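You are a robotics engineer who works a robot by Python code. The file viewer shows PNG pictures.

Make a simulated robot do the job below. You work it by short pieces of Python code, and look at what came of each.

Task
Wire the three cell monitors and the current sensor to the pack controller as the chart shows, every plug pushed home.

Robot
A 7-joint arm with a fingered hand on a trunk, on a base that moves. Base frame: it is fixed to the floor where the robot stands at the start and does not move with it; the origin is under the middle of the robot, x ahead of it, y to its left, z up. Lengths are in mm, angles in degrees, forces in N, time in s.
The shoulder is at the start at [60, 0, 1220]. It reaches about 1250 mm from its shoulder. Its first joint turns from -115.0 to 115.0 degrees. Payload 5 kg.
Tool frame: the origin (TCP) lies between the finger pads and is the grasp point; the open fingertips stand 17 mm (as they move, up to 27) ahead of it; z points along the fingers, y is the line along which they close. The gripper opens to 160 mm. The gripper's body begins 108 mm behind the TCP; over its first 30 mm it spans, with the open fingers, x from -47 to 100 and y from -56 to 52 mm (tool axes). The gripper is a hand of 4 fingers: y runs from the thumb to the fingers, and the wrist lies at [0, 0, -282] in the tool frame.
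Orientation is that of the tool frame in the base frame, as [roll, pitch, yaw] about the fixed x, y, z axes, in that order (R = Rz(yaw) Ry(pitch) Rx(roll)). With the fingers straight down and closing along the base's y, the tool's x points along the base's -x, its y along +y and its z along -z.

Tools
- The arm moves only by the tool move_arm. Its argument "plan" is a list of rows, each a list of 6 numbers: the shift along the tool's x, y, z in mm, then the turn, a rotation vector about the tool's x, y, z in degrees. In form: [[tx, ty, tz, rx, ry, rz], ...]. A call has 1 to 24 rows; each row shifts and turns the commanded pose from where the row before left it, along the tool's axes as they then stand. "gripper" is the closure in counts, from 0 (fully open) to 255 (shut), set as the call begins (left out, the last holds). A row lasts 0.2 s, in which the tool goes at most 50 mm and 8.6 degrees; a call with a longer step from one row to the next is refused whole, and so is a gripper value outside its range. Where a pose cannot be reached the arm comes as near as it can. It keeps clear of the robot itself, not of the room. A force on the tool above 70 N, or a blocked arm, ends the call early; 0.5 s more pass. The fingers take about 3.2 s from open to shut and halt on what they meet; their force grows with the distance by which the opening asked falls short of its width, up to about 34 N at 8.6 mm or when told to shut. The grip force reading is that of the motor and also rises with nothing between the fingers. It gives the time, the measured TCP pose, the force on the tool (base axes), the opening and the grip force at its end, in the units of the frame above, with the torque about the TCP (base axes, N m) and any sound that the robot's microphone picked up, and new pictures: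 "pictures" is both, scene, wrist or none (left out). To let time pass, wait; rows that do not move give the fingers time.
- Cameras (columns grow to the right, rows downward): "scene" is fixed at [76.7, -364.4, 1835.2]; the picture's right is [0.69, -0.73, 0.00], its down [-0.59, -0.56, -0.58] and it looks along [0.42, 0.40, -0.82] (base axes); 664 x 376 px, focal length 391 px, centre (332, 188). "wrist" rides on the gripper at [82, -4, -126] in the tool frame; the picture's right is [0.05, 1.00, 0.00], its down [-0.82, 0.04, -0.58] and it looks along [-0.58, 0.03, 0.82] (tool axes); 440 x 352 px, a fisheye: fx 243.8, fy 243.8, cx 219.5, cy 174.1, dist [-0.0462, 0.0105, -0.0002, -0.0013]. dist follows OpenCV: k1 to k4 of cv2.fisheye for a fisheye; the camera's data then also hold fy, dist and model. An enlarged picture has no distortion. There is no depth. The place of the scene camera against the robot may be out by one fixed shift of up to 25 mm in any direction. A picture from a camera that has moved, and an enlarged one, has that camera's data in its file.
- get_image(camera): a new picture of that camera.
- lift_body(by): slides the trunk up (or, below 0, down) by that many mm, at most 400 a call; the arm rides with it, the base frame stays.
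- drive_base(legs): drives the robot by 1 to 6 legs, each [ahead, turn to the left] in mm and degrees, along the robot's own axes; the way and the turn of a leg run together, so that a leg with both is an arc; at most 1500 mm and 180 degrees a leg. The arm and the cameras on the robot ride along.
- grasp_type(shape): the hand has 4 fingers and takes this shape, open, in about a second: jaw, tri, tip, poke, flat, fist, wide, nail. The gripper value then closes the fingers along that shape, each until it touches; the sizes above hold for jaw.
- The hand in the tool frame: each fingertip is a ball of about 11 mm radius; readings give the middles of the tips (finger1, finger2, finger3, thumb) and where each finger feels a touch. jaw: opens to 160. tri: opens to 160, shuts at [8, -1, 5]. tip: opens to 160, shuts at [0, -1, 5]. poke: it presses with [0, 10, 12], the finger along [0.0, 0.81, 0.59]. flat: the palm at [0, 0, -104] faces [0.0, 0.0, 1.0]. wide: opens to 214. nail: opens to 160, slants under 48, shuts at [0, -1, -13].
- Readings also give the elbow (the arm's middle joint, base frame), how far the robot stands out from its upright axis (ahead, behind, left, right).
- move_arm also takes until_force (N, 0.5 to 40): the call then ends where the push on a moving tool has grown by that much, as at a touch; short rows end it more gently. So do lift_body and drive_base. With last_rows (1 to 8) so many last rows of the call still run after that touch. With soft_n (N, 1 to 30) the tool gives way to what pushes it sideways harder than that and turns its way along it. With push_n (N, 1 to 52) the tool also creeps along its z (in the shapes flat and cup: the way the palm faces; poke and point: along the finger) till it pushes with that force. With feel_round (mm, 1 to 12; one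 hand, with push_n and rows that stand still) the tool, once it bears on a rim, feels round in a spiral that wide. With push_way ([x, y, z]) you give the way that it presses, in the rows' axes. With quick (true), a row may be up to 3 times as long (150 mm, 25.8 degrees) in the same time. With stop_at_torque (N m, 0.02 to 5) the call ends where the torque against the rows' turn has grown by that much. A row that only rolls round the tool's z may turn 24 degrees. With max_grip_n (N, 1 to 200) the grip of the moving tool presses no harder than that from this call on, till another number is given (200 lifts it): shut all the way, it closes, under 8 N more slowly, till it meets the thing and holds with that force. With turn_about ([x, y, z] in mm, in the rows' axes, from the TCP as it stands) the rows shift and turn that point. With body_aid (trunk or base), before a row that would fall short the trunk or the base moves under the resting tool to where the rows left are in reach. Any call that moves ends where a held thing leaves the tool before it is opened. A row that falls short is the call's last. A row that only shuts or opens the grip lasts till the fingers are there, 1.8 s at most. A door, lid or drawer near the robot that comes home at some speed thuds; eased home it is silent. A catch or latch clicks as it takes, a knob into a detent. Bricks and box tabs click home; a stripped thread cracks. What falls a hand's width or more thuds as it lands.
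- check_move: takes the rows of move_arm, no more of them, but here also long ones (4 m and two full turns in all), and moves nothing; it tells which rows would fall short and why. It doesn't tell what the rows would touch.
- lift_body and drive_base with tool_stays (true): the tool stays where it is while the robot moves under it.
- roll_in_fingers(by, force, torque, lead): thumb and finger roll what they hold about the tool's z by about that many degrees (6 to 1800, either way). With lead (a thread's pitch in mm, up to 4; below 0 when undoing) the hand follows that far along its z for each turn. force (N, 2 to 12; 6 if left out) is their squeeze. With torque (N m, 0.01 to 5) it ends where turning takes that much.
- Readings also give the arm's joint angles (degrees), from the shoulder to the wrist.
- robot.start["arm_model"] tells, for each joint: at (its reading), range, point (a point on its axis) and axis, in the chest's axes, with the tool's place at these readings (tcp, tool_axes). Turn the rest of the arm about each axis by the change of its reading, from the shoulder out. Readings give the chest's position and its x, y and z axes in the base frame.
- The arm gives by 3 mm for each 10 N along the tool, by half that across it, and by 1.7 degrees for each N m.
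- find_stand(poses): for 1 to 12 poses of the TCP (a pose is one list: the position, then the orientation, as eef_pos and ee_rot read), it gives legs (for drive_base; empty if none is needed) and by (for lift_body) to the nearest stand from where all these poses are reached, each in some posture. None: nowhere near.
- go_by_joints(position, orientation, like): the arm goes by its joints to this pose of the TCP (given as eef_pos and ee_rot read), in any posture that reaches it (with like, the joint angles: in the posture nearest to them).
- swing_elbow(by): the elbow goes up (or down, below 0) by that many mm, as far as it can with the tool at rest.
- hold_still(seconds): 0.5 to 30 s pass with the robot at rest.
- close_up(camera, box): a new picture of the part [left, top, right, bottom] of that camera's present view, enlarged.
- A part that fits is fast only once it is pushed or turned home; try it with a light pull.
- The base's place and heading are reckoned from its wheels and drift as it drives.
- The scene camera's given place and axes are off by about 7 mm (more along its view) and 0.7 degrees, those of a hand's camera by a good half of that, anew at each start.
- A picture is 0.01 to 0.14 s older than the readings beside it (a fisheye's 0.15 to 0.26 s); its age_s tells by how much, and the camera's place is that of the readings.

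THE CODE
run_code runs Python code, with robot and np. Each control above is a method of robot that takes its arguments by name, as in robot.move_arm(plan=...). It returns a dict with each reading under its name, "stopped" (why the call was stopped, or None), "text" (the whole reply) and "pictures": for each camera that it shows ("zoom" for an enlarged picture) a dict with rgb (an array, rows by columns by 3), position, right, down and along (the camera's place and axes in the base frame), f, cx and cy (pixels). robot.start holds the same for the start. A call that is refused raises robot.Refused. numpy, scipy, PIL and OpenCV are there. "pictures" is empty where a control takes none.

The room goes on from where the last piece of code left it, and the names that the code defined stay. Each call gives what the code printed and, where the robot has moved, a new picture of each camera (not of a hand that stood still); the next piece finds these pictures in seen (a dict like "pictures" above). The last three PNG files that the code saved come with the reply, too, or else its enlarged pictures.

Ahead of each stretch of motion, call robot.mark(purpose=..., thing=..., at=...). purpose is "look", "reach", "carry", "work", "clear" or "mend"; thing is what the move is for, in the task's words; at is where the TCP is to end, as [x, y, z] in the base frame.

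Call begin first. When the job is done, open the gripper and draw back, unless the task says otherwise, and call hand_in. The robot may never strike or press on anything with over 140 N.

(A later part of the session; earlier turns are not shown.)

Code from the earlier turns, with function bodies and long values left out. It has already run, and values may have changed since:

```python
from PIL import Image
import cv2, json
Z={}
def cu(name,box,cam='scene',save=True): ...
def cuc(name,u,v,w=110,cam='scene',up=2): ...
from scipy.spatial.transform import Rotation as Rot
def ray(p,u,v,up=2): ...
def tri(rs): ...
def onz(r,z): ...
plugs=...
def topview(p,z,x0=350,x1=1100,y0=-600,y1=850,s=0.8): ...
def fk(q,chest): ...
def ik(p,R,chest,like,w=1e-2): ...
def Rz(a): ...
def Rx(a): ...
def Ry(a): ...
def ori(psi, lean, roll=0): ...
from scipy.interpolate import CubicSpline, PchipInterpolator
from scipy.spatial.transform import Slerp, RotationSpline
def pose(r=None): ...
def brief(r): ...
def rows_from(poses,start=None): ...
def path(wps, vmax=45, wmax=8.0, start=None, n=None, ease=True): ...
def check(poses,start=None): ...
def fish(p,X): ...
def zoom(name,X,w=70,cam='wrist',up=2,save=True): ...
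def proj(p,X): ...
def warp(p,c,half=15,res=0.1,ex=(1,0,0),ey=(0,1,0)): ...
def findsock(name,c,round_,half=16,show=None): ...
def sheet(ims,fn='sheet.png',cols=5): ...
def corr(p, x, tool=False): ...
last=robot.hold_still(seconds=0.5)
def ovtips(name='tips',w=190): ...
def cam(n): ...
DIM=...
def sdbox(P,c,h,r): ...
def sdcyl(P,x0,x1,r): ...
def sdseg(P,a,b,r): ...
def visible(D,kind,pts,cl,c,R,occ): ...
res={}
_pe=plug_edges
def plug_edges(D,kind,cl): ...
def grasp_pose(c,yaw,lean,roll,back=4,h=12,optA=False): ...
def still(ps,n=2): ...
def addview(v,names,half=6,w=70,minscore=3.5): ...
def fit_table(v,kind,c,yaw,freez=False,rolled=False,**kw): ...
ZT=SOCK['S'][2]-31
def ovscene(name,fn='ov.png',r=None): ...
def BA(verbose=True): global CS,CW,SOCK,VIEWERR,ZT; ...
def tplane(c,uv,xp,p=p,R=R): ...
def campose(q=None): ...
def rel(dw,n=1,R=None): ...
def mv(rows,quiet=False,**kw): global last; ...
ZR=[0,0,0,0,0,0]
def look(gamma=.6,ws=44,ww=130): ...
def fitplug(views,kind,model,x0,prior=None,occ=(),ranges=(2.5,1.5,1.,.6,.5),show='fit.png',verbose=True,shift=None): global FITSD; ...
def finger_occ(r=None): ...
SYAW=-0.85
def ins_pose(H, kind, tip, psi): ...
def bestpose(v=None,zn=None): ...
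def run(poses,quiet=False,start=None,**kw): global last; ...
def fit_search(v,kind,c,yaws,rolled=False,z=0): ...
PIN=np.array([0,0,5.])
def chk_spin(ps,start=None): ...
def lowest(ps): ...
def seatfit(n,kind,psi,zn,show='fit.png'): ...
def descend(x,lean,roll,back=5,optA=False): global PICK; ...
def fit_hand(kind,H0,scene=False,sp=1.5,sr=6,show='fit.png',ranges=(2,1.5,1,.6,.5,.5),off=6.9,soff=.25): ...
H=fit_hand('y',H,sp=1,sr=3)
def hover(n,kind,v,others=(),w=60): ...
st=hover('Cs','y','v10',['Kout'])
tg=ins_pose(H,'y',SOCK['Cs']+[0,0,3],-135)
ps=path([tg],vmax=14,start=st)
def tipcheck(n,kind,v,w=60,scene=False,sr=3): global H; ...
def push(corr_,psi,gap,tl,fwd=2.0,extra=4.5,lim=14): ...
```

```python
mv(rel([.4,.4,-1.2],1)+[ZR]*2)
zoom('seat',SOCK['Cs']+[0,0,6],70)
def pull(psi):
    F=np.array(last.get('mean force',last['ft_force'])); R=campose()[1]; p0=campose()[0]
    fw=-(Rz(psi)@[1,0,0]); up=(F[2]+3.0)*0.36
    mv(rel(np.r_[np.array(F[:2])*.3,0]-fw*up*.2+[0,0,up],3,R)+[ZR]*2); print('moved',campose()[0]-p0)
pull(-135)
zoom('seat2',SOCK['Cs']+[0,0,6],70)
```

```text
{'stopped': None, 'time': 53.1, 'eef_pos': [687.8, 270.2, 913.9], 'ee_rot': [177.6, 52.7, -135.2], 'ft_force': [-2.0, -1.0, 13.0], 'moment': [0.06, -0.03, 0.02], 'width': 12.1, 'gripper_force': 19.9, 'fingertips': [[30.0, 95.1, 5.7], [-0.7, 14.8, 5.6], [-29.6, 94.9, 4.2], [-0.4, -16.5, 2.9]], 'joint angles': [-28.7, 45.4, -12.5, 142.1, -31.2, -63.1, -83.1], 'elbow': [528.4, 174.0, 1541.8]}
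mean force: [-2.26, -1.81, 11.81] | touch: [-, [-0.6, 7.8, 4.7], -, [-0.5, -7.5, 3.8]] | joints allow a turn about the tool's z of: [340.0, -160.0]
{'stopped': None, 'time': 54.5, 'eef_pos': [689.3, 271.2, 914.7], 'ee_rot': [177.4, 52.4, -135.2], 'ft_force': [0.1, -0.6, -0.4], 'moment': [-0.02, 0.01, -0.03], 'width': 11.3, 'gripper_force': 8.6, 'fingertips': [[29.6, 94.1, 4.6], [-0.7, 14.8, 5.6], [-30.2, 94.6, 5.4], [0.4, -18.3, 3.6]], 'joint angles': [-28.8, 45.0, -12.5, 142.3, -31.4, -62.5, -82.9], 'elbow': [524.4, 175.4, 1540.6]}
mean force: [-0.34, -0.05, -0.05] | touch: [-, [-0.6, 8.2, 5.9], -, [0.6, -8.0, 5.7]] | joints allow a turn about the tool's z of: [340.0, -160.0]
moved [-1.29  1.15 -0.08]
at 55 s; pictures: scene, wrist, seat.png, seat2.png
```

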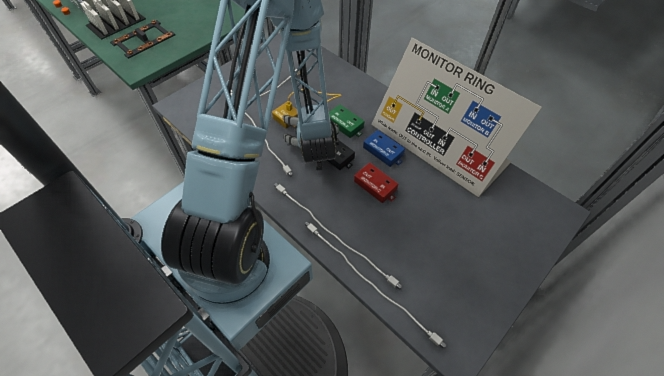

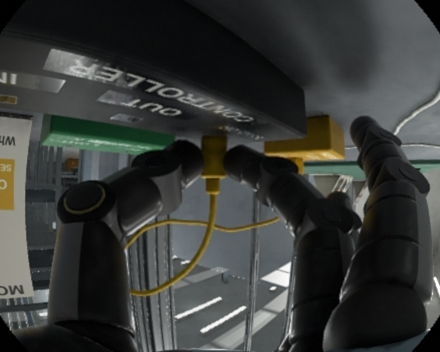

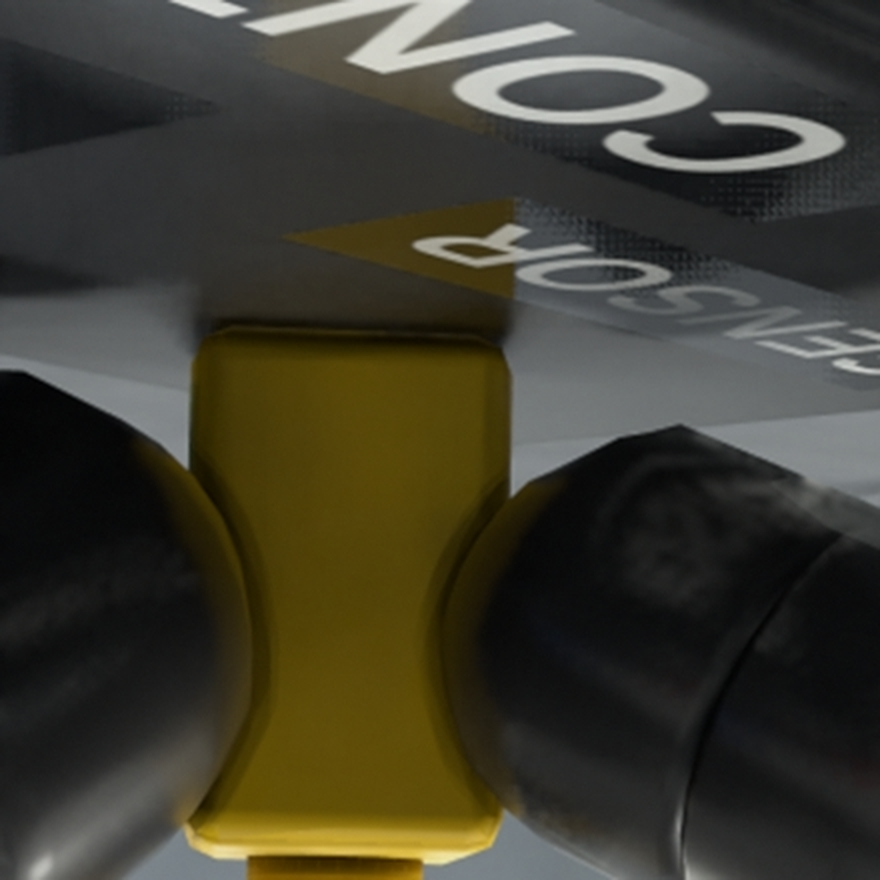

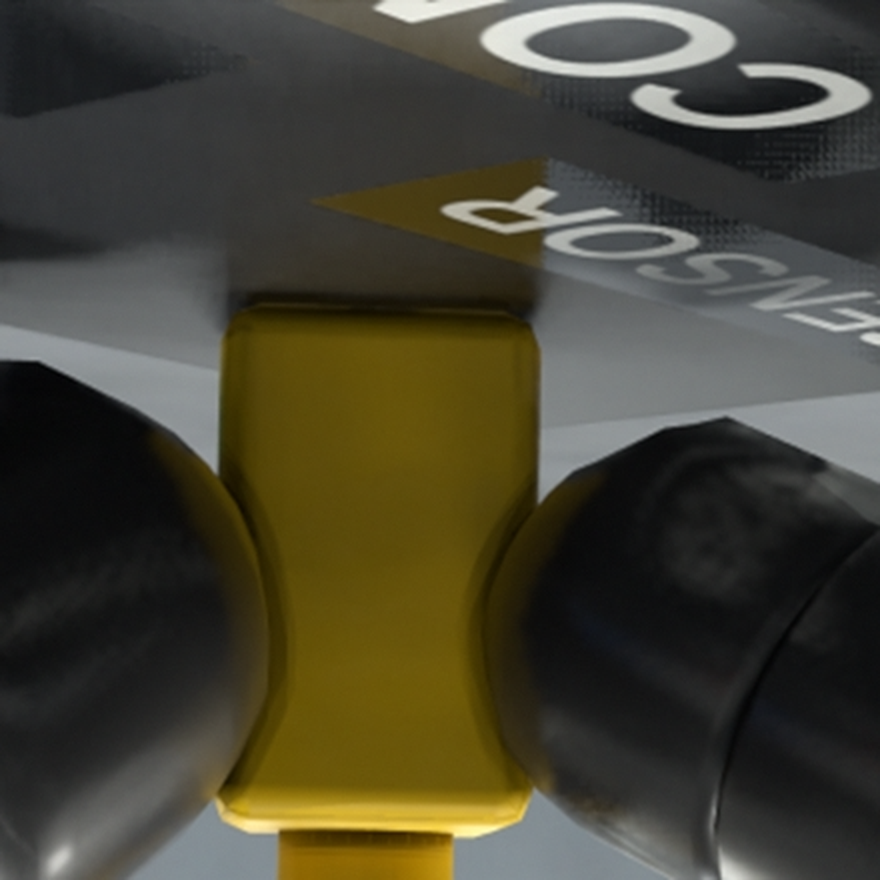

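```python
p0=campose()[0]
mv(rel([-.3,-.3,2.4],3),until_force=2.5); print('moved',campose()[0]-p0)
zoom('seat2',SOCK['Cs']+[0,0,6],70)
PL={}
for k,v in [('Q2','p3'),('P2','p2'),('Q1','p4'),('P1','p1'),('M','p1'),('L','s1'),('N','s1'),('F','s2')]:
    c=onz(ray(cam(plugs[k][0]),*plugs[k][1:]),ZT+15.5)
    model=lambda x:(np.array([x[0],x[1],ZT+7.75]),Rz(x[2]),DIM['w'])
    PL[k]=fitplug([v],'w',model,[c[0],c[1],res[k][2] if k!='N' else 179.5],ranges=(2,1.5,1,.6),show=None,verbose=False); print(k,PL[k])
p,R=pose()
pg,Rg=grasp_pose(PL['L'],PL['L'][2],41,2,back=5,h=15); pre=(pg+Rz(PL['L'][2])@[-8,0,40],Rg)
back=(p-R[:,2]*45+[0,0,20],R); sl=Slerp([0,1],Rot.from_matrix([R,Rg]))
ps=path([back,(np.array([590,330,1040.]),sl(.3).as_matrix()),(np.array([590,560,1020.]),sl(.85).as_matrix()),pre],vmax=40,wmax=8.2)
chk_spin(ps); check(ps); lowest(ps[::2])
```

```text
{'stopped': "stopped in row 3: the force on the tool changed by as much as was asked; the commanded pose now lies on the row's line, as far along as the tool got", 'time': 55.6, 'eef_pos': [689.6, 271.5, 915.0], 'ee_rot': [177.6, 52.3, -135.3], 'ft_force': [-0.7, 0.2, -3.2], 'moment': [0.01, 0.02, 0.01], 'width': 10.9, 'gripper_force': 12.3, 'fingertips': [[29.6, 94.1, 4.6], [-0.7, 14.8, 5.6], [-30.2, 94.6, 5.4], [0.4, -18.3, 3.6]], 'joint angles': [-28.8, 44.9, -12.5, 142.3, -31.4, -62.3, -82.8], 'elbow': [523.3, 175.4, 1544.2]}
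touch: [-, [-0.1, 7.5, 6.3], -, [0.3, -7.3, 5.3]] | joints allow a turn about the tool's z of: [350.0, -160.0] | stopped in row 3: the force on the tool changed by as much as was asked; the commanded pose now lies on the row's line, as far along as the tool got
moved [0.31 0.18 0.33]
Q2 [ 431.11 -386.73  -90.57]
P2 [ 472.12 -224.12  -89.13]
Q1 [436.    35.62  89.53]
P1 [465.38 198.38  91.02]
M [ 527.65  237.27 -103.27]
L [623.89 648.89  77.86]
N [449.24 556.21 180.51]
F [872.72 552.22  -1.02]
rows 23 sum turn [ 14.96  28.09 152.93] max 38.3 7.9
would fall short: row 2, 3, 4, 5, 6, 7, 8 (row 2: joint 4 at its end (1 is at the shoulder); short by 13.0 mm and 0.0 degrees; another posture of the arm reaches the last pose; with body_aid the robot looks for a place from which the rows are in reach)
fingertips at the last pose, as now bent (base frame): [[714.0, 638.0, 939.0], [633.0, 633.0, 915.0], [706.0, 594.0, 899.0], [600.0, 638.0, 915.0]]
0 [681. 259. 933.] low 0 [602. 313. 897.]
1 [649. 250. 983.] low 0 [574. 312. 957.]
2 [ 616.  276. 1017.] low 5 [631. 256. 990.]
3 [ 593.  314. 1037.] low 5 [ 602.  292. 1006.]
4 [ 590.  349. 1040.] low 5 [ 592.  328. 1006.]
5 [ 590.  388. 1039.] low 5 [ 585.  369. 1003.]
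6 [ 590.  430. 1036.] low 5 [ 578.  415. 1001.]
7 [ 590.  474. 1032.] low 5 [572. 464. 998.]
8 [ 590.  519. 1027.] low 5 [568. 514. 996.]
9 [ 590.  564. 1019.] low 5 [565. 564. 992.]
10 [606. 607. 965.] low 5 [580. 613. 942.]
11 [620. 633. 920.] low 1 [709. 594. 889.]
at 56 s; pictures: scene, wrist, seat2.png
```

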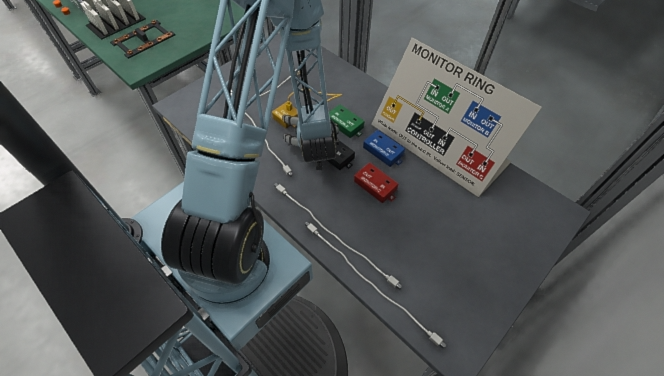

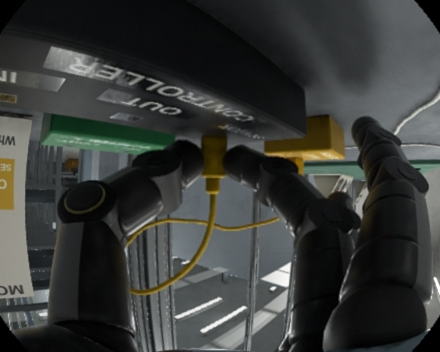

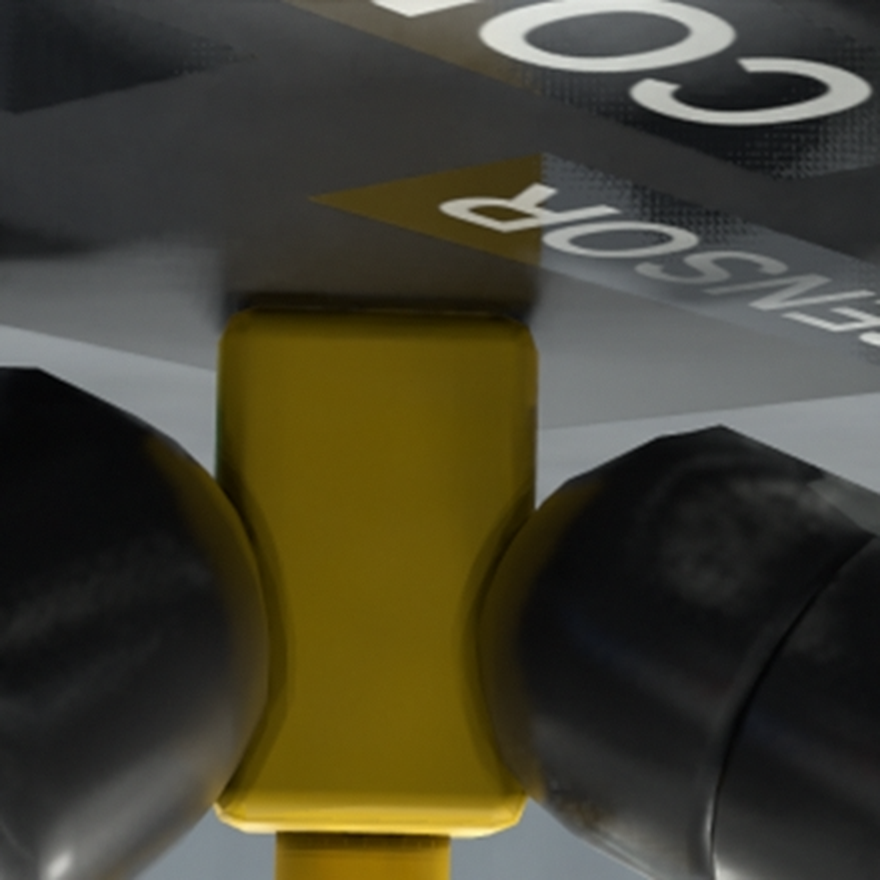

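```python
p,R=pose(); bk=Rz(-135)@[1,0,0]
b1=(p+bk*26+[0,0,10],R@Ry(7))
print(np.degrees(np.arccos(-b1[1][2,2])))
ps=path([b1],vmax=15); check(ps)
robot.mark(purpose='clear',thing='second plug of the yellow lead',at=(b1[0]+[0,0,130]).tolist())
mv([ZR]*2,gripper=207,quiet=True)
run(path([b1],vmax=15),quiet=True)
last=robot.lift_body(by=130); brief(last)
zoom('sv',SOCK['Cs']+[40,40,30],150,'scene')
```

```text
45.34290074202999
every row is in reach
fingertips at the last pose, as now bent (base frame): [[589.0, 304.0, 902.0], [662.0, 266.0, 921.0], [618.0, 334.0, 944.0], [685.0, 242.0, 921.0]]
err [-0.8 -0.8 -0.5] [-0.16 -0.24  0.06]
{'stopped': None, 'time': 60.7, 'eef_pos': [669.7, 252.3, 1053.3], 'ee_rot': [178.3, 45.4, -134.7], 'ft_force': [0.6, 0.2, -0.8], 'moment': [0.01, 0.01, 0.0], 'width': 29.8, 'gripper_force': 0.1, 'fingertips': [[29.9, 124.1, -14.6], [-0.3, 25.8, 5.4], [-29.8, 119.1, -10.5], [-0.1, -27.7, 4.1]], 'joint angles': [-29.8, 39.3, -13.9, 144.1, -34.6, -52.1, -80.2], 'elbow': [491.0, 161.9, 1708.6]}
at 61 s; pictures: scene, wrist, sv.png
```

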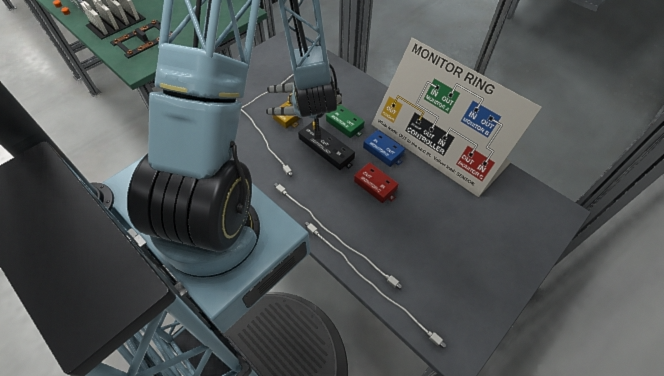

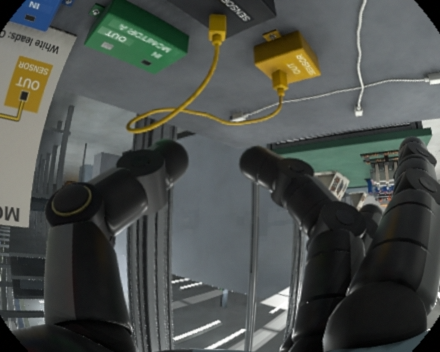

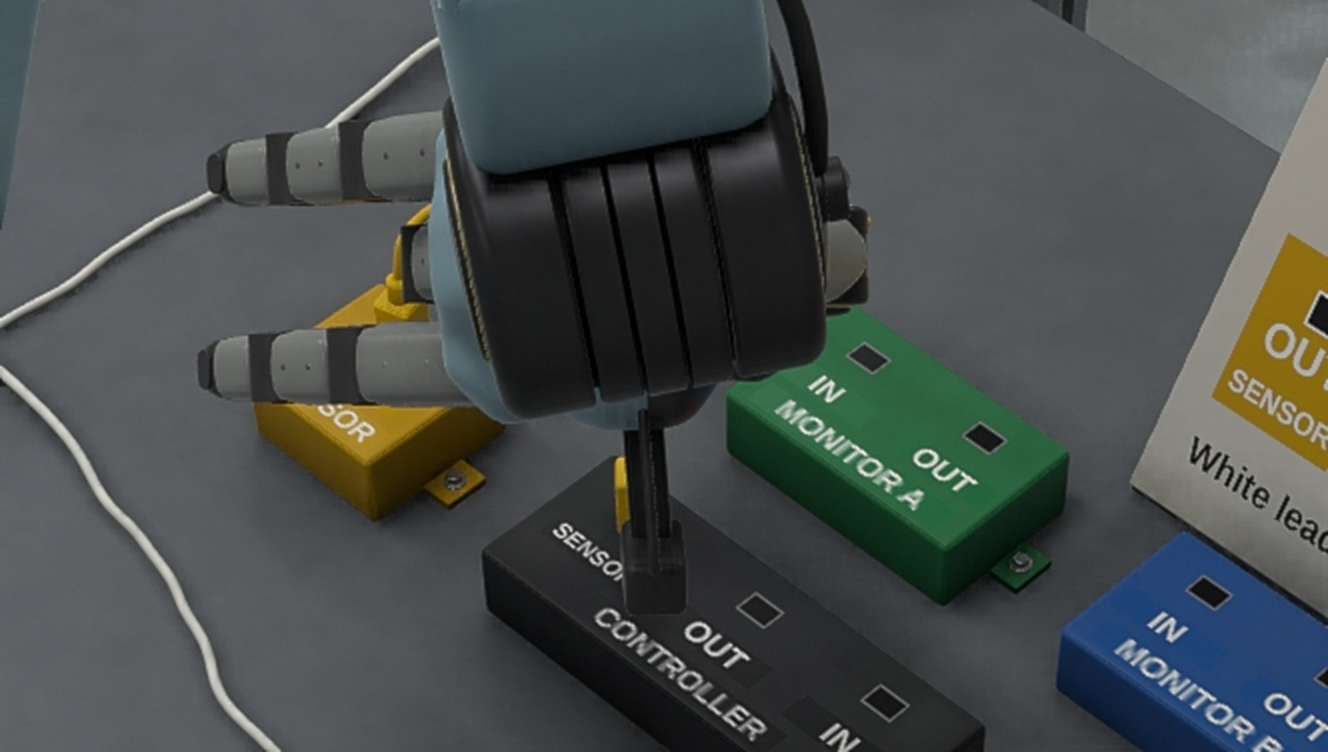

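```python
zoom('loop_w',[760,330,950],230,save=False)
p,R=pose(); sl=Slerp([0,1],Rot.from_matrix([R,Rg]))
ps=path([(np.array([630,380,1060.]),sl(.35).as_matrix()),(np.array([605,570,1010.]),sl(.87).as_matrix()),pre],vmax=40,wmax=8.2)
chk_spin(ps); r=check(ps)
if 'every row' in r['text']:
    robot.mark(purpose='reach',thing='plug of the first white lead',at=pg.tolist())
    run(still(ps,3))
    KIND='w'; zoom('v13_L',[*PL['L'][:2],ZT+8],90,save=False); x=fit_table(['v13_L'],'w',PL['L'],PL['L'][2])
    zoom('loop_s',[760,330,950],130,'scene'); Image.fromarray(Z['loop_w']['rgb']).resize((880,880),Image.LANCZOS).save('loop_w.png')
```

```text
rows 21 sum turn [  5.58  26.28 152.79] max 38.7 7.9
every row is in reach
fingertips at the last pose, as now bent (base frame): [[743.0, 620.0, 955.0], [645.0, 632.0, 916.0], [731.0, 580.0, 912.0], [593.0, 641.0, 916.0]]
{'stopped': None, 'time': 65.6, 'eef_pos': [621.4, 635.2, 920.6], 'ee_rot': [177.5, -40.8, 79.6], 'ft_force': [0.7, -0.1, -0.5], 'moment': [0.03, 0.01, 0.01], 'width': 29.6, 'gripper_force': 0.2, 'fingertips': [[29.9, 124.1, -14.6], [-0.3, 25.8, 5.4], [-29.8, 119.1, -10.5], [-0.1, -27.7, 4.1]], 'joint angles': [-17.7, 69.3, 39.5, 107.2, 16.0, -21.1, 19.1], 'elbow': [631.3, 171.2, 1494.9]}
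mean force: [-0.3, 0.29, 0.13] | joints allow a turn about the tool's z of: [160.0, -340.0]
err [0.2 1.2 0.7] [-0.19  0.16  0.2 ]
 n 82 med err mm 0.23;['v13_L'] [625.09 648.5   77.56   0.01] z 869.1090345948838
at 66 s; pictures: scene, wrist, fit.png, loop_s.png, loop_w.png
```

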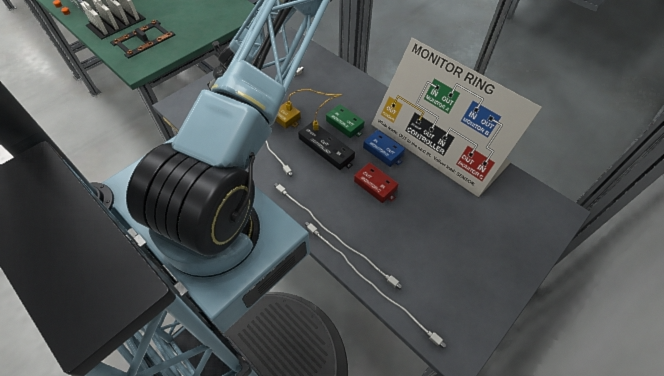

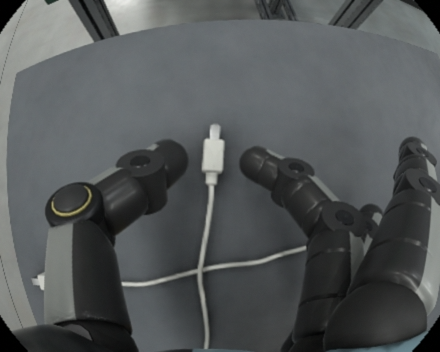

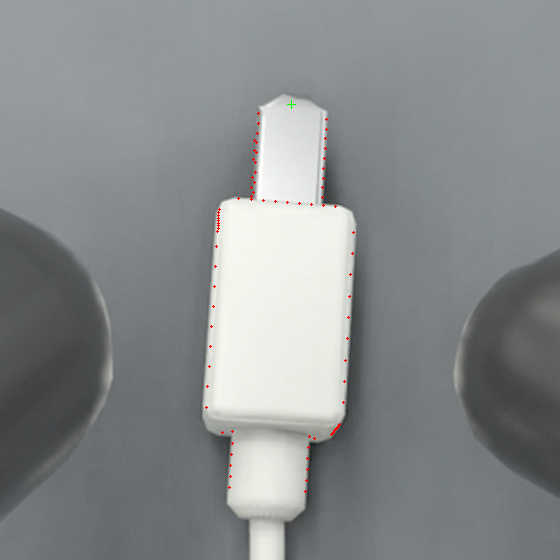

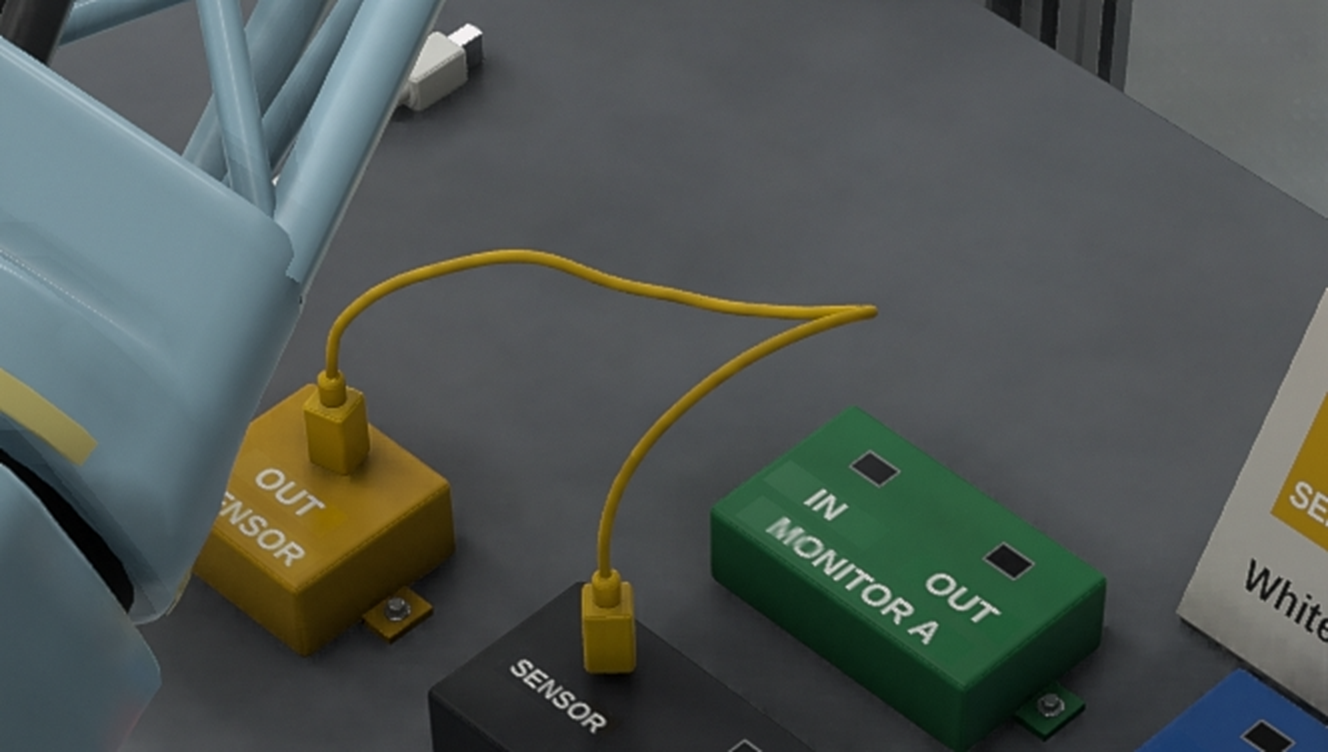

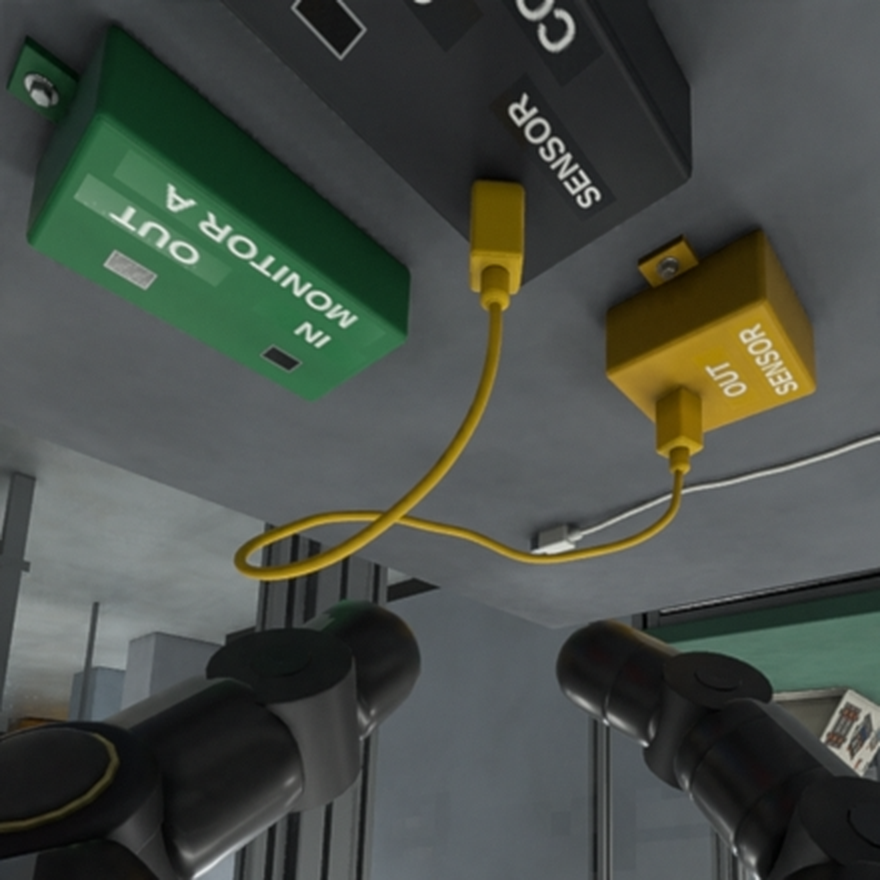

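```python
def curve3d(ca,pa,cb,pb,n=80):
    def dense(P):
        P=np.array(P,float); s=np.r_[0,np.cumsum(np.linalg.norm(np.diff(P,axis=0),axis=1))]; return CubicSpline(s,P)(np.linspace(0,s[-1],n))
    A=[ray(ca,*u) for u in dense(pa)]; B=[ray(cb,*u) for u in dense(pb)]
    D=np.array([[abs((a[0]-b[0])@np.cross(a[1],b[1]))/np.linalg.norm(np.cross(a[1],b[1])) for b in B] for a in A])
    C=np.full((n+1,n+1),1e9); C[0,0]=0
    for i in range(n):
        for j in range(n): C[i+1,j+1]=D[i,j]+min(C[i,j],C[i,j+1]+.5,C[i+1,j]+.5)
    i=j=n; out=[]
    while i>0 and j>0:
        out.append(tri([A[i-1],B[j-1]])[0]); k=np.argmin([C[i-1,j-1],C[i-1,j]+.5,C[i,j-1]+.5]); i-=k!=2; j-=k!=1
    return np.array(out[::-1])
YC=curve3d(cam('loop_s'),[(607,575),(605,530),(625,475),(670,415),(730,368),(800,332),(850,317),(876,312),(850,311),(790,313),(720,305),(660,291),(610,281),(560,262),(520,256),(460,263),(400,280),(355,305),(334,340),(331,372)],
 cam('loop_w'),[(496,305),(493,350),(475,415),(440,470),(390,518),(330,560),(280,574),(245,567),(243,553),(270,535),(310,520),(360,515),(410,521),(460,533),(500,550),(540,559),(600,551),(650,531),(675,505),(680,470)])
print(YC[::5].round(0),np.linalg.norm(np.diff(YC[::4],axis=0),axis=1).sum())
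seatfit('Cs','y',-135,'loop_s',show='seat.png')
```

```text
[[ 693.  277.  935.]
 [ 687.  271.  960.]
 [ 697.  274.  971.]
 [ 707.  272.  984.]
 [ 717.  266.  997.]
 [ 726.  257. 1009.]
 [ 744.  252. 1013.]
 [ 764.  246. 1012.]
 [ 790.  265.  987.]
 [ 791.  288.  971.]
 [ 784.  310.  964.]
 [ 776.  330.  963.]
 [ 763.  345.  968.]
 [ 753.  362.  972.]
 [ 737.  376.  973.]
 [ 722.  390.  968.]
 [ 707.  401.  959.]
 [ 692.  399.  947.]] 377.6680061662174
 n 60 med err mm 0.29; seated Cs side -0.31 gap 0.10 yaw -133.7
at 66 s; pictures: seat.png
```

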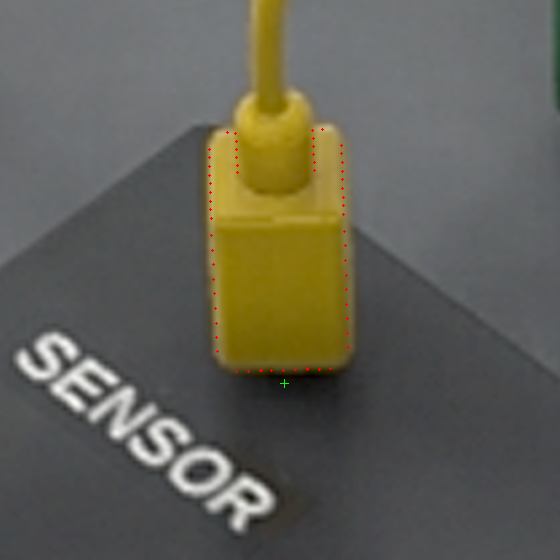

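```python
for k in 'wy': DIM[k].update(L=26,W=16.1,H=16.1,r=2.0)
DIM['w'].update(tl=14)
x=fit_table(['v13_L'],'w',PL['L'],PL['L'][2],show=None)
x=descend(x,41,2,back=5.5)
def grab(x,lift=(28,66)):
    global H
    mv([ZR]*3,gripper=255,max_grip_n=7)
    bk=Rz(x[2])@[-1,0,0]
    robot.mark(purpose='carry',thing=THING,at=DEST)
    mv(rel([0,0,8])+rel(bk*lift[0]*.15+[0,0,lift[1]*.22])+rel(bk*lift[0]*.72+[0,0,lift[1]*.65],2)+rel(bk*lift[0]*.13+[0,0,lift[1]*.13])+[ZR]*1,max_grip_n=14)
    H=fit_hand(KIND,PICK,sp=1,sr=3)
```

```text
n 84 med err mm 0.07;['v13_L'] [625.07 648.44  77.38   0.  ] z 869.1037204182417
{'stopped': "stopped in row 10: the force on the tool changed by as much as was asked; the commanded pose now lies on the row's line, as far along as the tool got", 'time': 68.2, 'eef_pos': [622.5, 637.8, 879.4], 'ee_rot': [177.7, -40.8, 79.0], 'ft_force': [0.4, -0.8, 2.5], 'moment': [0.0, 0.03, 0.04], 'width': 30.2, 'gripper_force': 0.0, 'fingertips': [[29.9, 124.1, -14.6], [-0.3, 25.8, 5.4], [-29.8, 119.1, -10.5], [0.2, -27.1, 4.3]], 'joint angles': [-18.1, 74.1, 39.2, 104.5, 13.9, -22.5, 18.8], 'elbow': [641.2, 175.1, 1452.7]}
touch: [-, -, -, [-8.4, -30.6, 19.0]] | joints allow a turn about the tool's z of: [140.0, -340.0] | stopped in row 10: the force on the tool changed by as much as was asked; the commanded pose now lies on the row's line, as far along as the tool got
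err [-1.2 -2.7  6.2] [-0.07  0.3   0.1 ]
pinch height 15.17611871744316
 n 83 med err mm 0.10;['pk'] [625.13 648.44  77.29   0.  ] z 869.1038811457441
pinch rel plug [-8.45  0.59  7.43]
at 68 s; pictures: scene, wrist, fit.png
```

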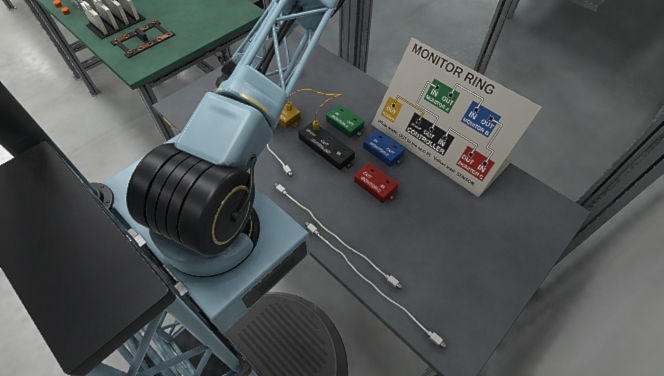

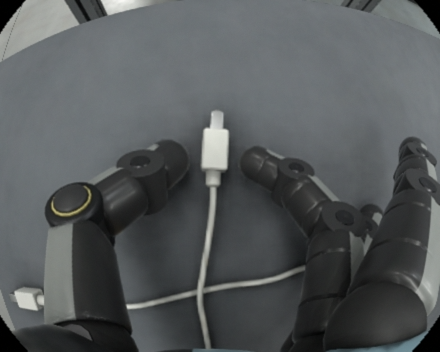

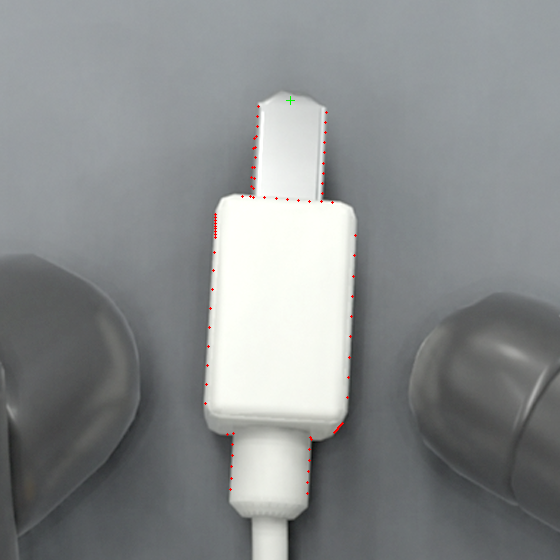

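```python
def grab(x,lift=(28,66),back=5.5):
    global H,PICK
    p,R=campose(); c,Q=PICK; d=Q.T@(PIN-c); fwd=-back-d[0]; fwd=fwd if abs(fwd)>1.5 else 0
    mv(rel(Rz(x[2])@[fwd,0,0],1,R)+[ZR]*2,gripper=255,max_grip_n=7); PICK=(c-Q[:,0]*fwd,Q)
    bk=Rz(x[2])@[-1,0,0]
    robot.mark(purpose='carry',thing=THING,at=DEST)
    mv(rel([0,0,8])+rel(bk*lift[0]*.15+[0,0,lift[1]*.22])+rel(bk*lift[0]*.72+[0,0,lift[1]*.65],2)+rel(bk*lift[0]*.13+[0,0,lift[1]*.13])+[ZR]*1,max_grip_n=14)
    H=fit_hand(KIND,PICK,sp=1,sr=3)
THING='plug of the first white lead, to Monitor A IN'; DEST=[816,267,916]
grab(x)
PSI=-90+SYAW
tg=ins_pose(H,'w',SOCK['Ain']+[0,-60,22],PSI); p,R=pose(); sl=Slerp([0,1],Rot.from_matrix([R,tg[1]]))
wps=[(np.array([570,480,1045.]),sl(.25).as_matrix()),(np.array([585,290,1070.]),sl(.6).as_matrix()),(np.array([710,150,1040.]),sl(.95).as_matrix()),(np.array([800,160,985.]),tg[1]),tg]
ps=path(wps,vmax=38,wmax=8.3); chk_spin(ps); check(ps)
def clear(ps,curves,verbose=True):
    segs=[([30,94,5],[30,100,-22],12),([30,100,-22],[30,85,-55],13),([30,85,-55],[30,40,-105],14),([-30,94,5],[-30,100,-22],12),([-30,100,-22],[-30,85,-55],13),([-30,85,-55],[-30,40,-105],14),([0,17,5],[0,38,-12],12),([0,38,-12],[0,52,-45],14),([0,52,-45],[0,40,-105],14),([0,-19,4],[0,-33,-18],14),([0,-33,-18],[0,-58,-50],16),([0,-58,-50],[0,-40,-110],17),([40,-4,-126],[82,-4,-126],18),([0,0,-135],[0,0,-282],55),([0,0,5],[20,0,35],9)]
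    out=[]
    for p,R in ps:
        P=(np.vstack(curves)-p)@R; d=[sdseg(P,np.array(a,float),np.array(b,float),r).min() for a,b,r in segs]
        zl=min(min((p+R@a)[2],(p+R@b)[2])-r for a,b,r in segs)
        out.append('%d/%d(%d)'%(min(d),np.argmin(d),zl))
    print(' '.join(out))
clear(ps+path([ins_pose(H,'w',SOCK['Ain']+[0,0,4],PSI),ins_pose(H,'w',SOCK['Ain']+[0,0,-14],PSI)],start=tg,vmax=15),[YC])
```

```text
{'stopped': None, 'time': 69.3, 'eef_pos': [622.2, 640.3, 880.7], 'ee_rot': [177.6, -40.7, 79.1], 'ft_force': [-0.9, 0.6, 0.3], 'moment': [-0.01, 0.01, -0.03], 'width': 10.0, 'gripper_force': 5.9, 'fingertips': [[29.9, 124.1, -14.6], [-0.8, 16.0, 7.7], [-29.8, 119.1, -10.5], [0.5, -20.4, 4.6]], 'joint angles': [-18.4, 74.0, 39.1, 104.2, 14.2, -22.4, 18.8], 'elbow': [639.6, 179.8, 1454.3]}
mean force: [-0.28, -0.2, 1.4] | touch: [-, [0.1, 7.2, 7.7], -, [-1.9, -11.6, 8.0]] | joints allow a turn about the tool's z of: [140.0, -340.0]
{'stopped': None, 'time': 71.1, 'eef_pos': [616.5, 614.0, 952.9], 'ee_rot': [177.5, -40.8, 79.0], 'ft_force': [0.6, 0.0, 0.2], 'moment': [-0.01, 0.0, 0.02], 'width': 13.4, 'gripper_force': 6.4, 'fingertips': [[29.8, 95.1, 3.9], [0.0, 14.7, 5.7], [-30.3, 99.4, 3.8], [0.7, -20.7, 4.4]], 'joint angles': [-15.7, 65.3, 40.5, 111.9, 16.7, -21.7, 20.0], 'elbow': [626.2, 152.9, 1527.3]}
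touch: [-, [-0.2, 6.5, 5.4], -, [0.8, -8.4, 4.2]] | joints allow a turn about the tool's z of: [170.0, -340.0]
 n 53 med err mm 0.09;
 dx [ 0.43 -1.76 -0.67 -0.38  6.3  -0.43  0.    0.   -2.66] sd [0.   0.06 0.   0.01 0.   0.01]
 pinch in plug frame [-5.73 -1.17  6.97] axis in tool [0.82 0.   0.57] angle from z 55.4 y in tool [ 0.01 -1.   -0.02]
rows 26 sum turn [ 22.2  -16.33 170.5 ] max 36.7 8.0
every row is in reach
fingertips at the last pose, as now bent (base frame): [[719.0, 191.0, 926.0], [799.0, 210.0, 950.0], [715.0, 224.0, 976.0], [834.0, 208.0, 951.0]]
109/5(928) 91/4(941) 75/4(953) 70/4(963) 76/3(970) 67/0(972) 63/0(974) 74/0(977) 75/1(980) 69/1(984) 70/0(985) 77/0(984) 90/0(984) 99/14(984) 86/14(984) 77/14(984) 73/14(985) 76/14(986) 83/14(987) 83/14(989) 80/14(989) 74/14(977) 75/14(958) 63/3(934) 40/3(914) 34/3(906) 27/3(906) 17/3(905) 8/3(903) 3/3(899) 3/4(890) 10/4(876) 10/3(870)
at 71 s; pictures: scene, wrist, fit.png
```

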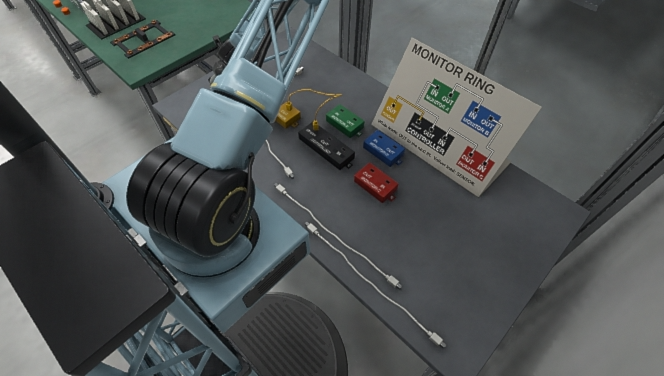

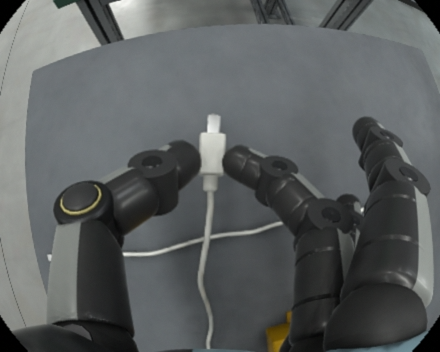

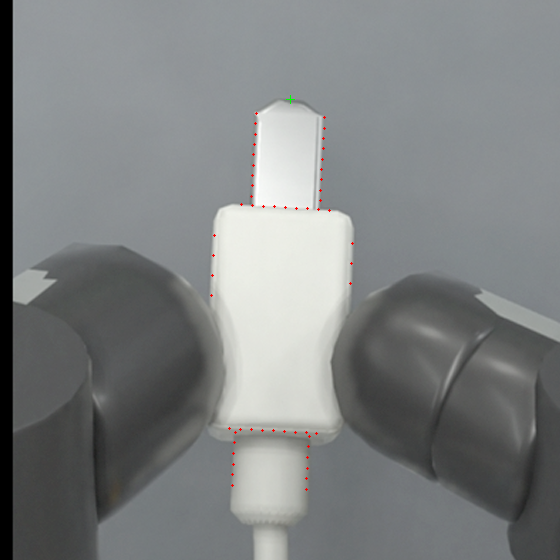

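```python
def plug_edges(D,kind,cl):
    pts,dirs,wt=_pe(D,kind,cl); wt=wt.copy(); wt[np.isclose(wt,.4)&(np.arange(len(wt))<108)]=0
    # rim of the boot's end and end of the tip
    P=[];T=[];W=[]
    n=np.array([0,cl[1],cl[2]]); n/=np.linalg.norm(n); s=np.cross([1,0,0],n)
    xe=-D['L']/2-D['bl']
    for sg in(-1,1):
        for a in (.95,1.05,1.15):
            # chamfer of the boot, seen from the side
            k=(a-.9)/.3; P.append(np.array([xe+D.get('bc',1.7)*(.2+.6*k),0,0])+sg*s*(D['br']-D.get('bc',1.7)*(.8-.6*k))); T.append((np.array([1.,0,0])+sg*s)/2**.5); W.append(.7*BOOTW)
    return np.vstack([pts,P]),np.vstack([dirs,T]),np.r_[wt,W]
BOOTW=1
# calibrate the boot length on the picture before closing
def model(x):
    D=dict(DIM['w']); D.update(bl=x[3],L=x[4],W=x[5],H=x[5],br=x[6],tw=x[7]); return np.array([x[0],x[1],ZT+7.75]),Rz(x[2]),D
for v in ('pk','v13_L'):
    xx=fitplug([v],'w',model,[*x[:3],10,26,16.1,4.5,8],ranges=(1.2,.8,.6,.5),prior=lambda q:(q[3:]-[10,26,16.1,4.5,8])/1,show='cal_%s.png'%v); print(xx)
```

```text
n 84 med err mm 0.09;[625.14 648.45  77.07  10.    26.01  16.26   4.59   7.53]
 n 84 med err mm 0.06;[625.06 648.39  77.16  10.    26.19  16.19   4.55   7.54]
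at 71 s; pictures: cal_pk.png, cal_v13_L.png
```

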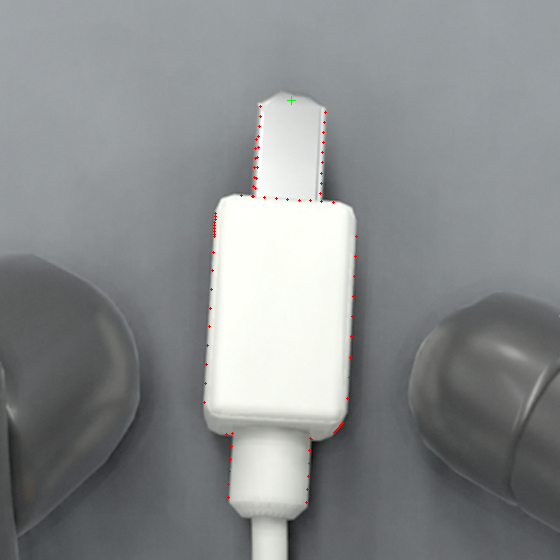

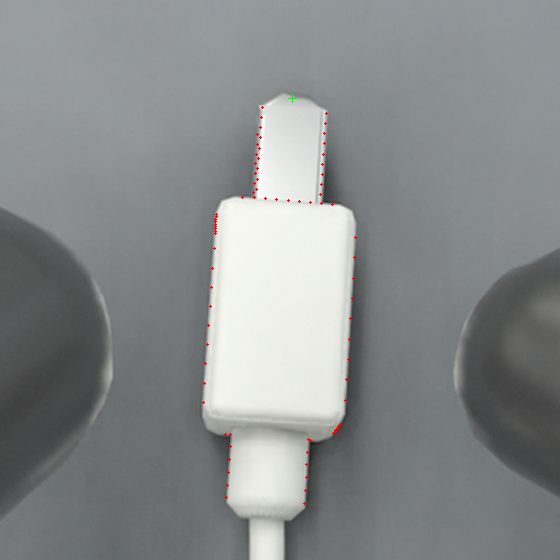

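```python
def visible(D,kind,pts,cl,c,R,occ):
    v=cl-pts; v/=np.linalg.norm(v,axis=1)[:,None]; P=pts[:,None]+v[:,None]*np.arange(.8,60,.8)[None,:,None]
    sd=np.minimum(sdbox(P,0,np.array([D['L'],D['W'],D['H']])/2,D['r']),sdcyl(P,-D['L']/2-D['bl']+2,0,D['br']))
    sd=np.minimum(sd,sdbox(P,np.array([D['L']/2+D['tl']/2,0,0]),np.array([D['tl'],D['tw'],D['th']])/2,.3 if kind=='w' else 2.5))
    ok=sd.min(1)>-.15
    for a,b,r in occ: ok&=sdseg(P@R.T+c,a,b,r).min(1)>0
    return ok
for v in ('pk','v13_L'):
    xx=fitplug([v],'w',model,[*x[:3],10,26,16.1,4.5,7.6],ranges=(1.2,.8,.6,.5),prior=lambda q:(q[3:]-[10,26,16.1,4.5,7.6])/1,show=None); print(xx)
for k in 'wy': DIM[k].update(L=26.1,W=16.2,H=16.2,br=4.56,bl=xx[3])
DIM['w'].update(tw=7.6,th=11.6)
def fit_hand(kind,H0,scene=False,sp=1.5,sr=2,show='fit.png',off=6.9,soff=.25,ss=.8):
    p,R=campose(); c0,Rp=H0; X=p+R@(c0+Rp@[5,0,0])
    zoom('h_w',X,110,save=False); views=['h_w']
    if scene: zoom('h_s',X,70,'scene',save=False); views.append('h_s')
    piv=np.array([0,0,4.6])
    def Hf(x):
        dR=Rot.from_rotvec(np.radians(x[3:6])).as_matrix(); return piv+dR@(c0-piv)+x[:3],dR@Rp
    def model(x):
        c,Q=Hf(x); D=dict(DIM[kind])
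        for k in('L','W','H','br','tw','th','tl','bl'): D[k]*=1+x[8]/100
        return p+R@c,R@Q,D
    ax=int(np.argmax(np.abs(Rp[:,1:].T@np.cross([0,1.,0],Rp[:,0]))))+1
    def prior(x,k=1):
        c,Q=Hf(x); return np.r_[x/[sp,sp,sp,sr,sr*k,sr,1.5,1.5,ss*k],(abs((Q.T@(piv-c))[ax])-off)/soff]
    occ=finger_occ()
    x=fitplug(views,kind,model,np.zeros(9),prior=lambda x:prior(x,.05),occ=occ,ranges=(2.2,1.5,1),shift=6,show=None,verbose=False)
    x=fitplug(views,kind,model,x,prior=prior,occ=occ,ranges=(.7,.6,.5,.5,.4),shift=6,show=show)
    c,Q=Hf(x); print('\n dx',x); print(' pinch in plug frame',Q.T@(piv-c),'axis in tool',Q[:,0],'angle from z %.1f'%np.degrees(np.arctan2(Q[0,0],Q[2,0])),'y in tool',Q[:,1])
    return c,Q
H=fit_hand('w',PICK)
```

```text
n 90 med err mm 0.09;[625.15 648.45  77.1   10.24  26.    16.25   4.58   7.51]
 n 90 med err mm 0.06;[625.06 648.4   77.18  10.22  26.18  16.19   4.56   7.5 ]
 n 61 med err mm 0.05;
 dx [ 0.61 -1.7  -0.55 -0.05 -0.26 -0.39  0.    0.   -0.47]
 pinch in plug frame [-5.86 -1.12  6.95] axis in tool [ 0.75 -0.    0.66] angle from z 48.9 y in tool [ 0.02 -1.   -0.02]
at 71 s; pictures: fit.png
```

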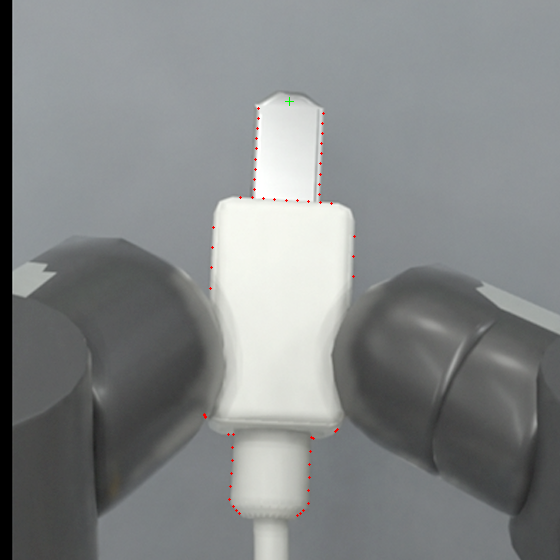

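```python
tg=ins_pose(H,'w',SOCK['Ain']+[0,-45,22],PSI); p,R=pose(); sl=Slerp([0,1],Rot.from_matrix([R,tg[1]]))
wps=[(np.array([575,480,1045.]),sl(.27).as_matrix()),(np.array([595,290,1065.]),sl(.62).as_matrix()),(np.array([715,160,1040.]),sl(.96).as_matrix()),(np.array([800,170,990.]),tg[1]),tg]
ps=path(wps,vmax=42,wmax=8.4); chk_spin(ps); r=check(ps); clear(ps,[YC])
if 'every row' in r['text']:
    run(still(ps,2))
    H=fit_hand('w',H)
    st=hover('Ain','w','v14')
    zoom('sv',[700,250,930],200,'scene')
```

```text
rows 25 sum turn [ 12.33 -16.06 170.82] max 41.3 8.3
every row is in reach
fingertips at the last pose, as now bent (base frame): [[719.0, 202.0, 929.0], [799.0, 224.0, 950.0], [715.0, 241.0, 975.0], [834.0, 223.0, 952.0]]
110/5(928) 92/4(941) 75/4(952) 70/4(962) 75/3(969) 66/0(973) 61/0(974) 72/0(976) 75/1(979) 68/0(983) 66/0(985) 74/0(984) 88/0(984) 85/14(984) 73/14(985) 65/14(986) 66/14(988) 72/14(990) 76/14(991) 76/14(993) 69/9(983) 67/6(963) 51/3(937) 28/3(913) 21/3(905)
{'stopped': None, 'time': 77.6, 'eef_pos': [814.4, 220.8, 953.5], 'ee_rot': [-180.0, 48.9, -89.7], 'ft_force': [0.2, 0.7, -0.4], 'moment': [0.01, -0.01, 0.03], 'width': 13.7, 'gripper_force': 6.3, 'fingertips': [[30.0, 93.4, 5.3], [0.0, 14.7, 5.7], [-30.0, 93.5, 4.8], [0.9, -19.9, 2.9]], 'joint angles': [15.7, 62.3, 21.1, 103.0, 57.5, 36.4, 121.8], 'elbow': [630.8, -108.9, 1545.0]}
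mean force: [0.38, 0.12, -0.43] | touch: [-, [-0.7, 6.8, 5.9], -, [-0.2, -8.8, 3.5]] | joints allow a turn about the tool's z of: [60.0, -360.0]
err [-0.4  0.6  0.4] [-0.01 -0.04 -0.15]
 n 65 med err mm 0.07;
 dx [ 0.14  0.46  0.12  2.2   0.45 -0.2   0.    0.   -0.48]
 pinch in plug frame [-6.03 -0.66  6.93] axis in tool [ 0.76 -0.03  0.65] angle from z 49.3 y in tool [ 0.01 -1.   -0.06]
tmp [816.91 274.5  894.9 ] th -0.0 size 9.80 13.72 score 5.3
tip rel [ -0.46 -44.69  22.53] axis [ 0.03 -0.01 -1.  ] plug y [ 1.   -0.04  0.03] viewerr [ 0.47  0.17  0.06 -0.02  0.04  0.01]
at 78 s; pictures: scene, wrist, fit.png, socks.png, sv.png
```

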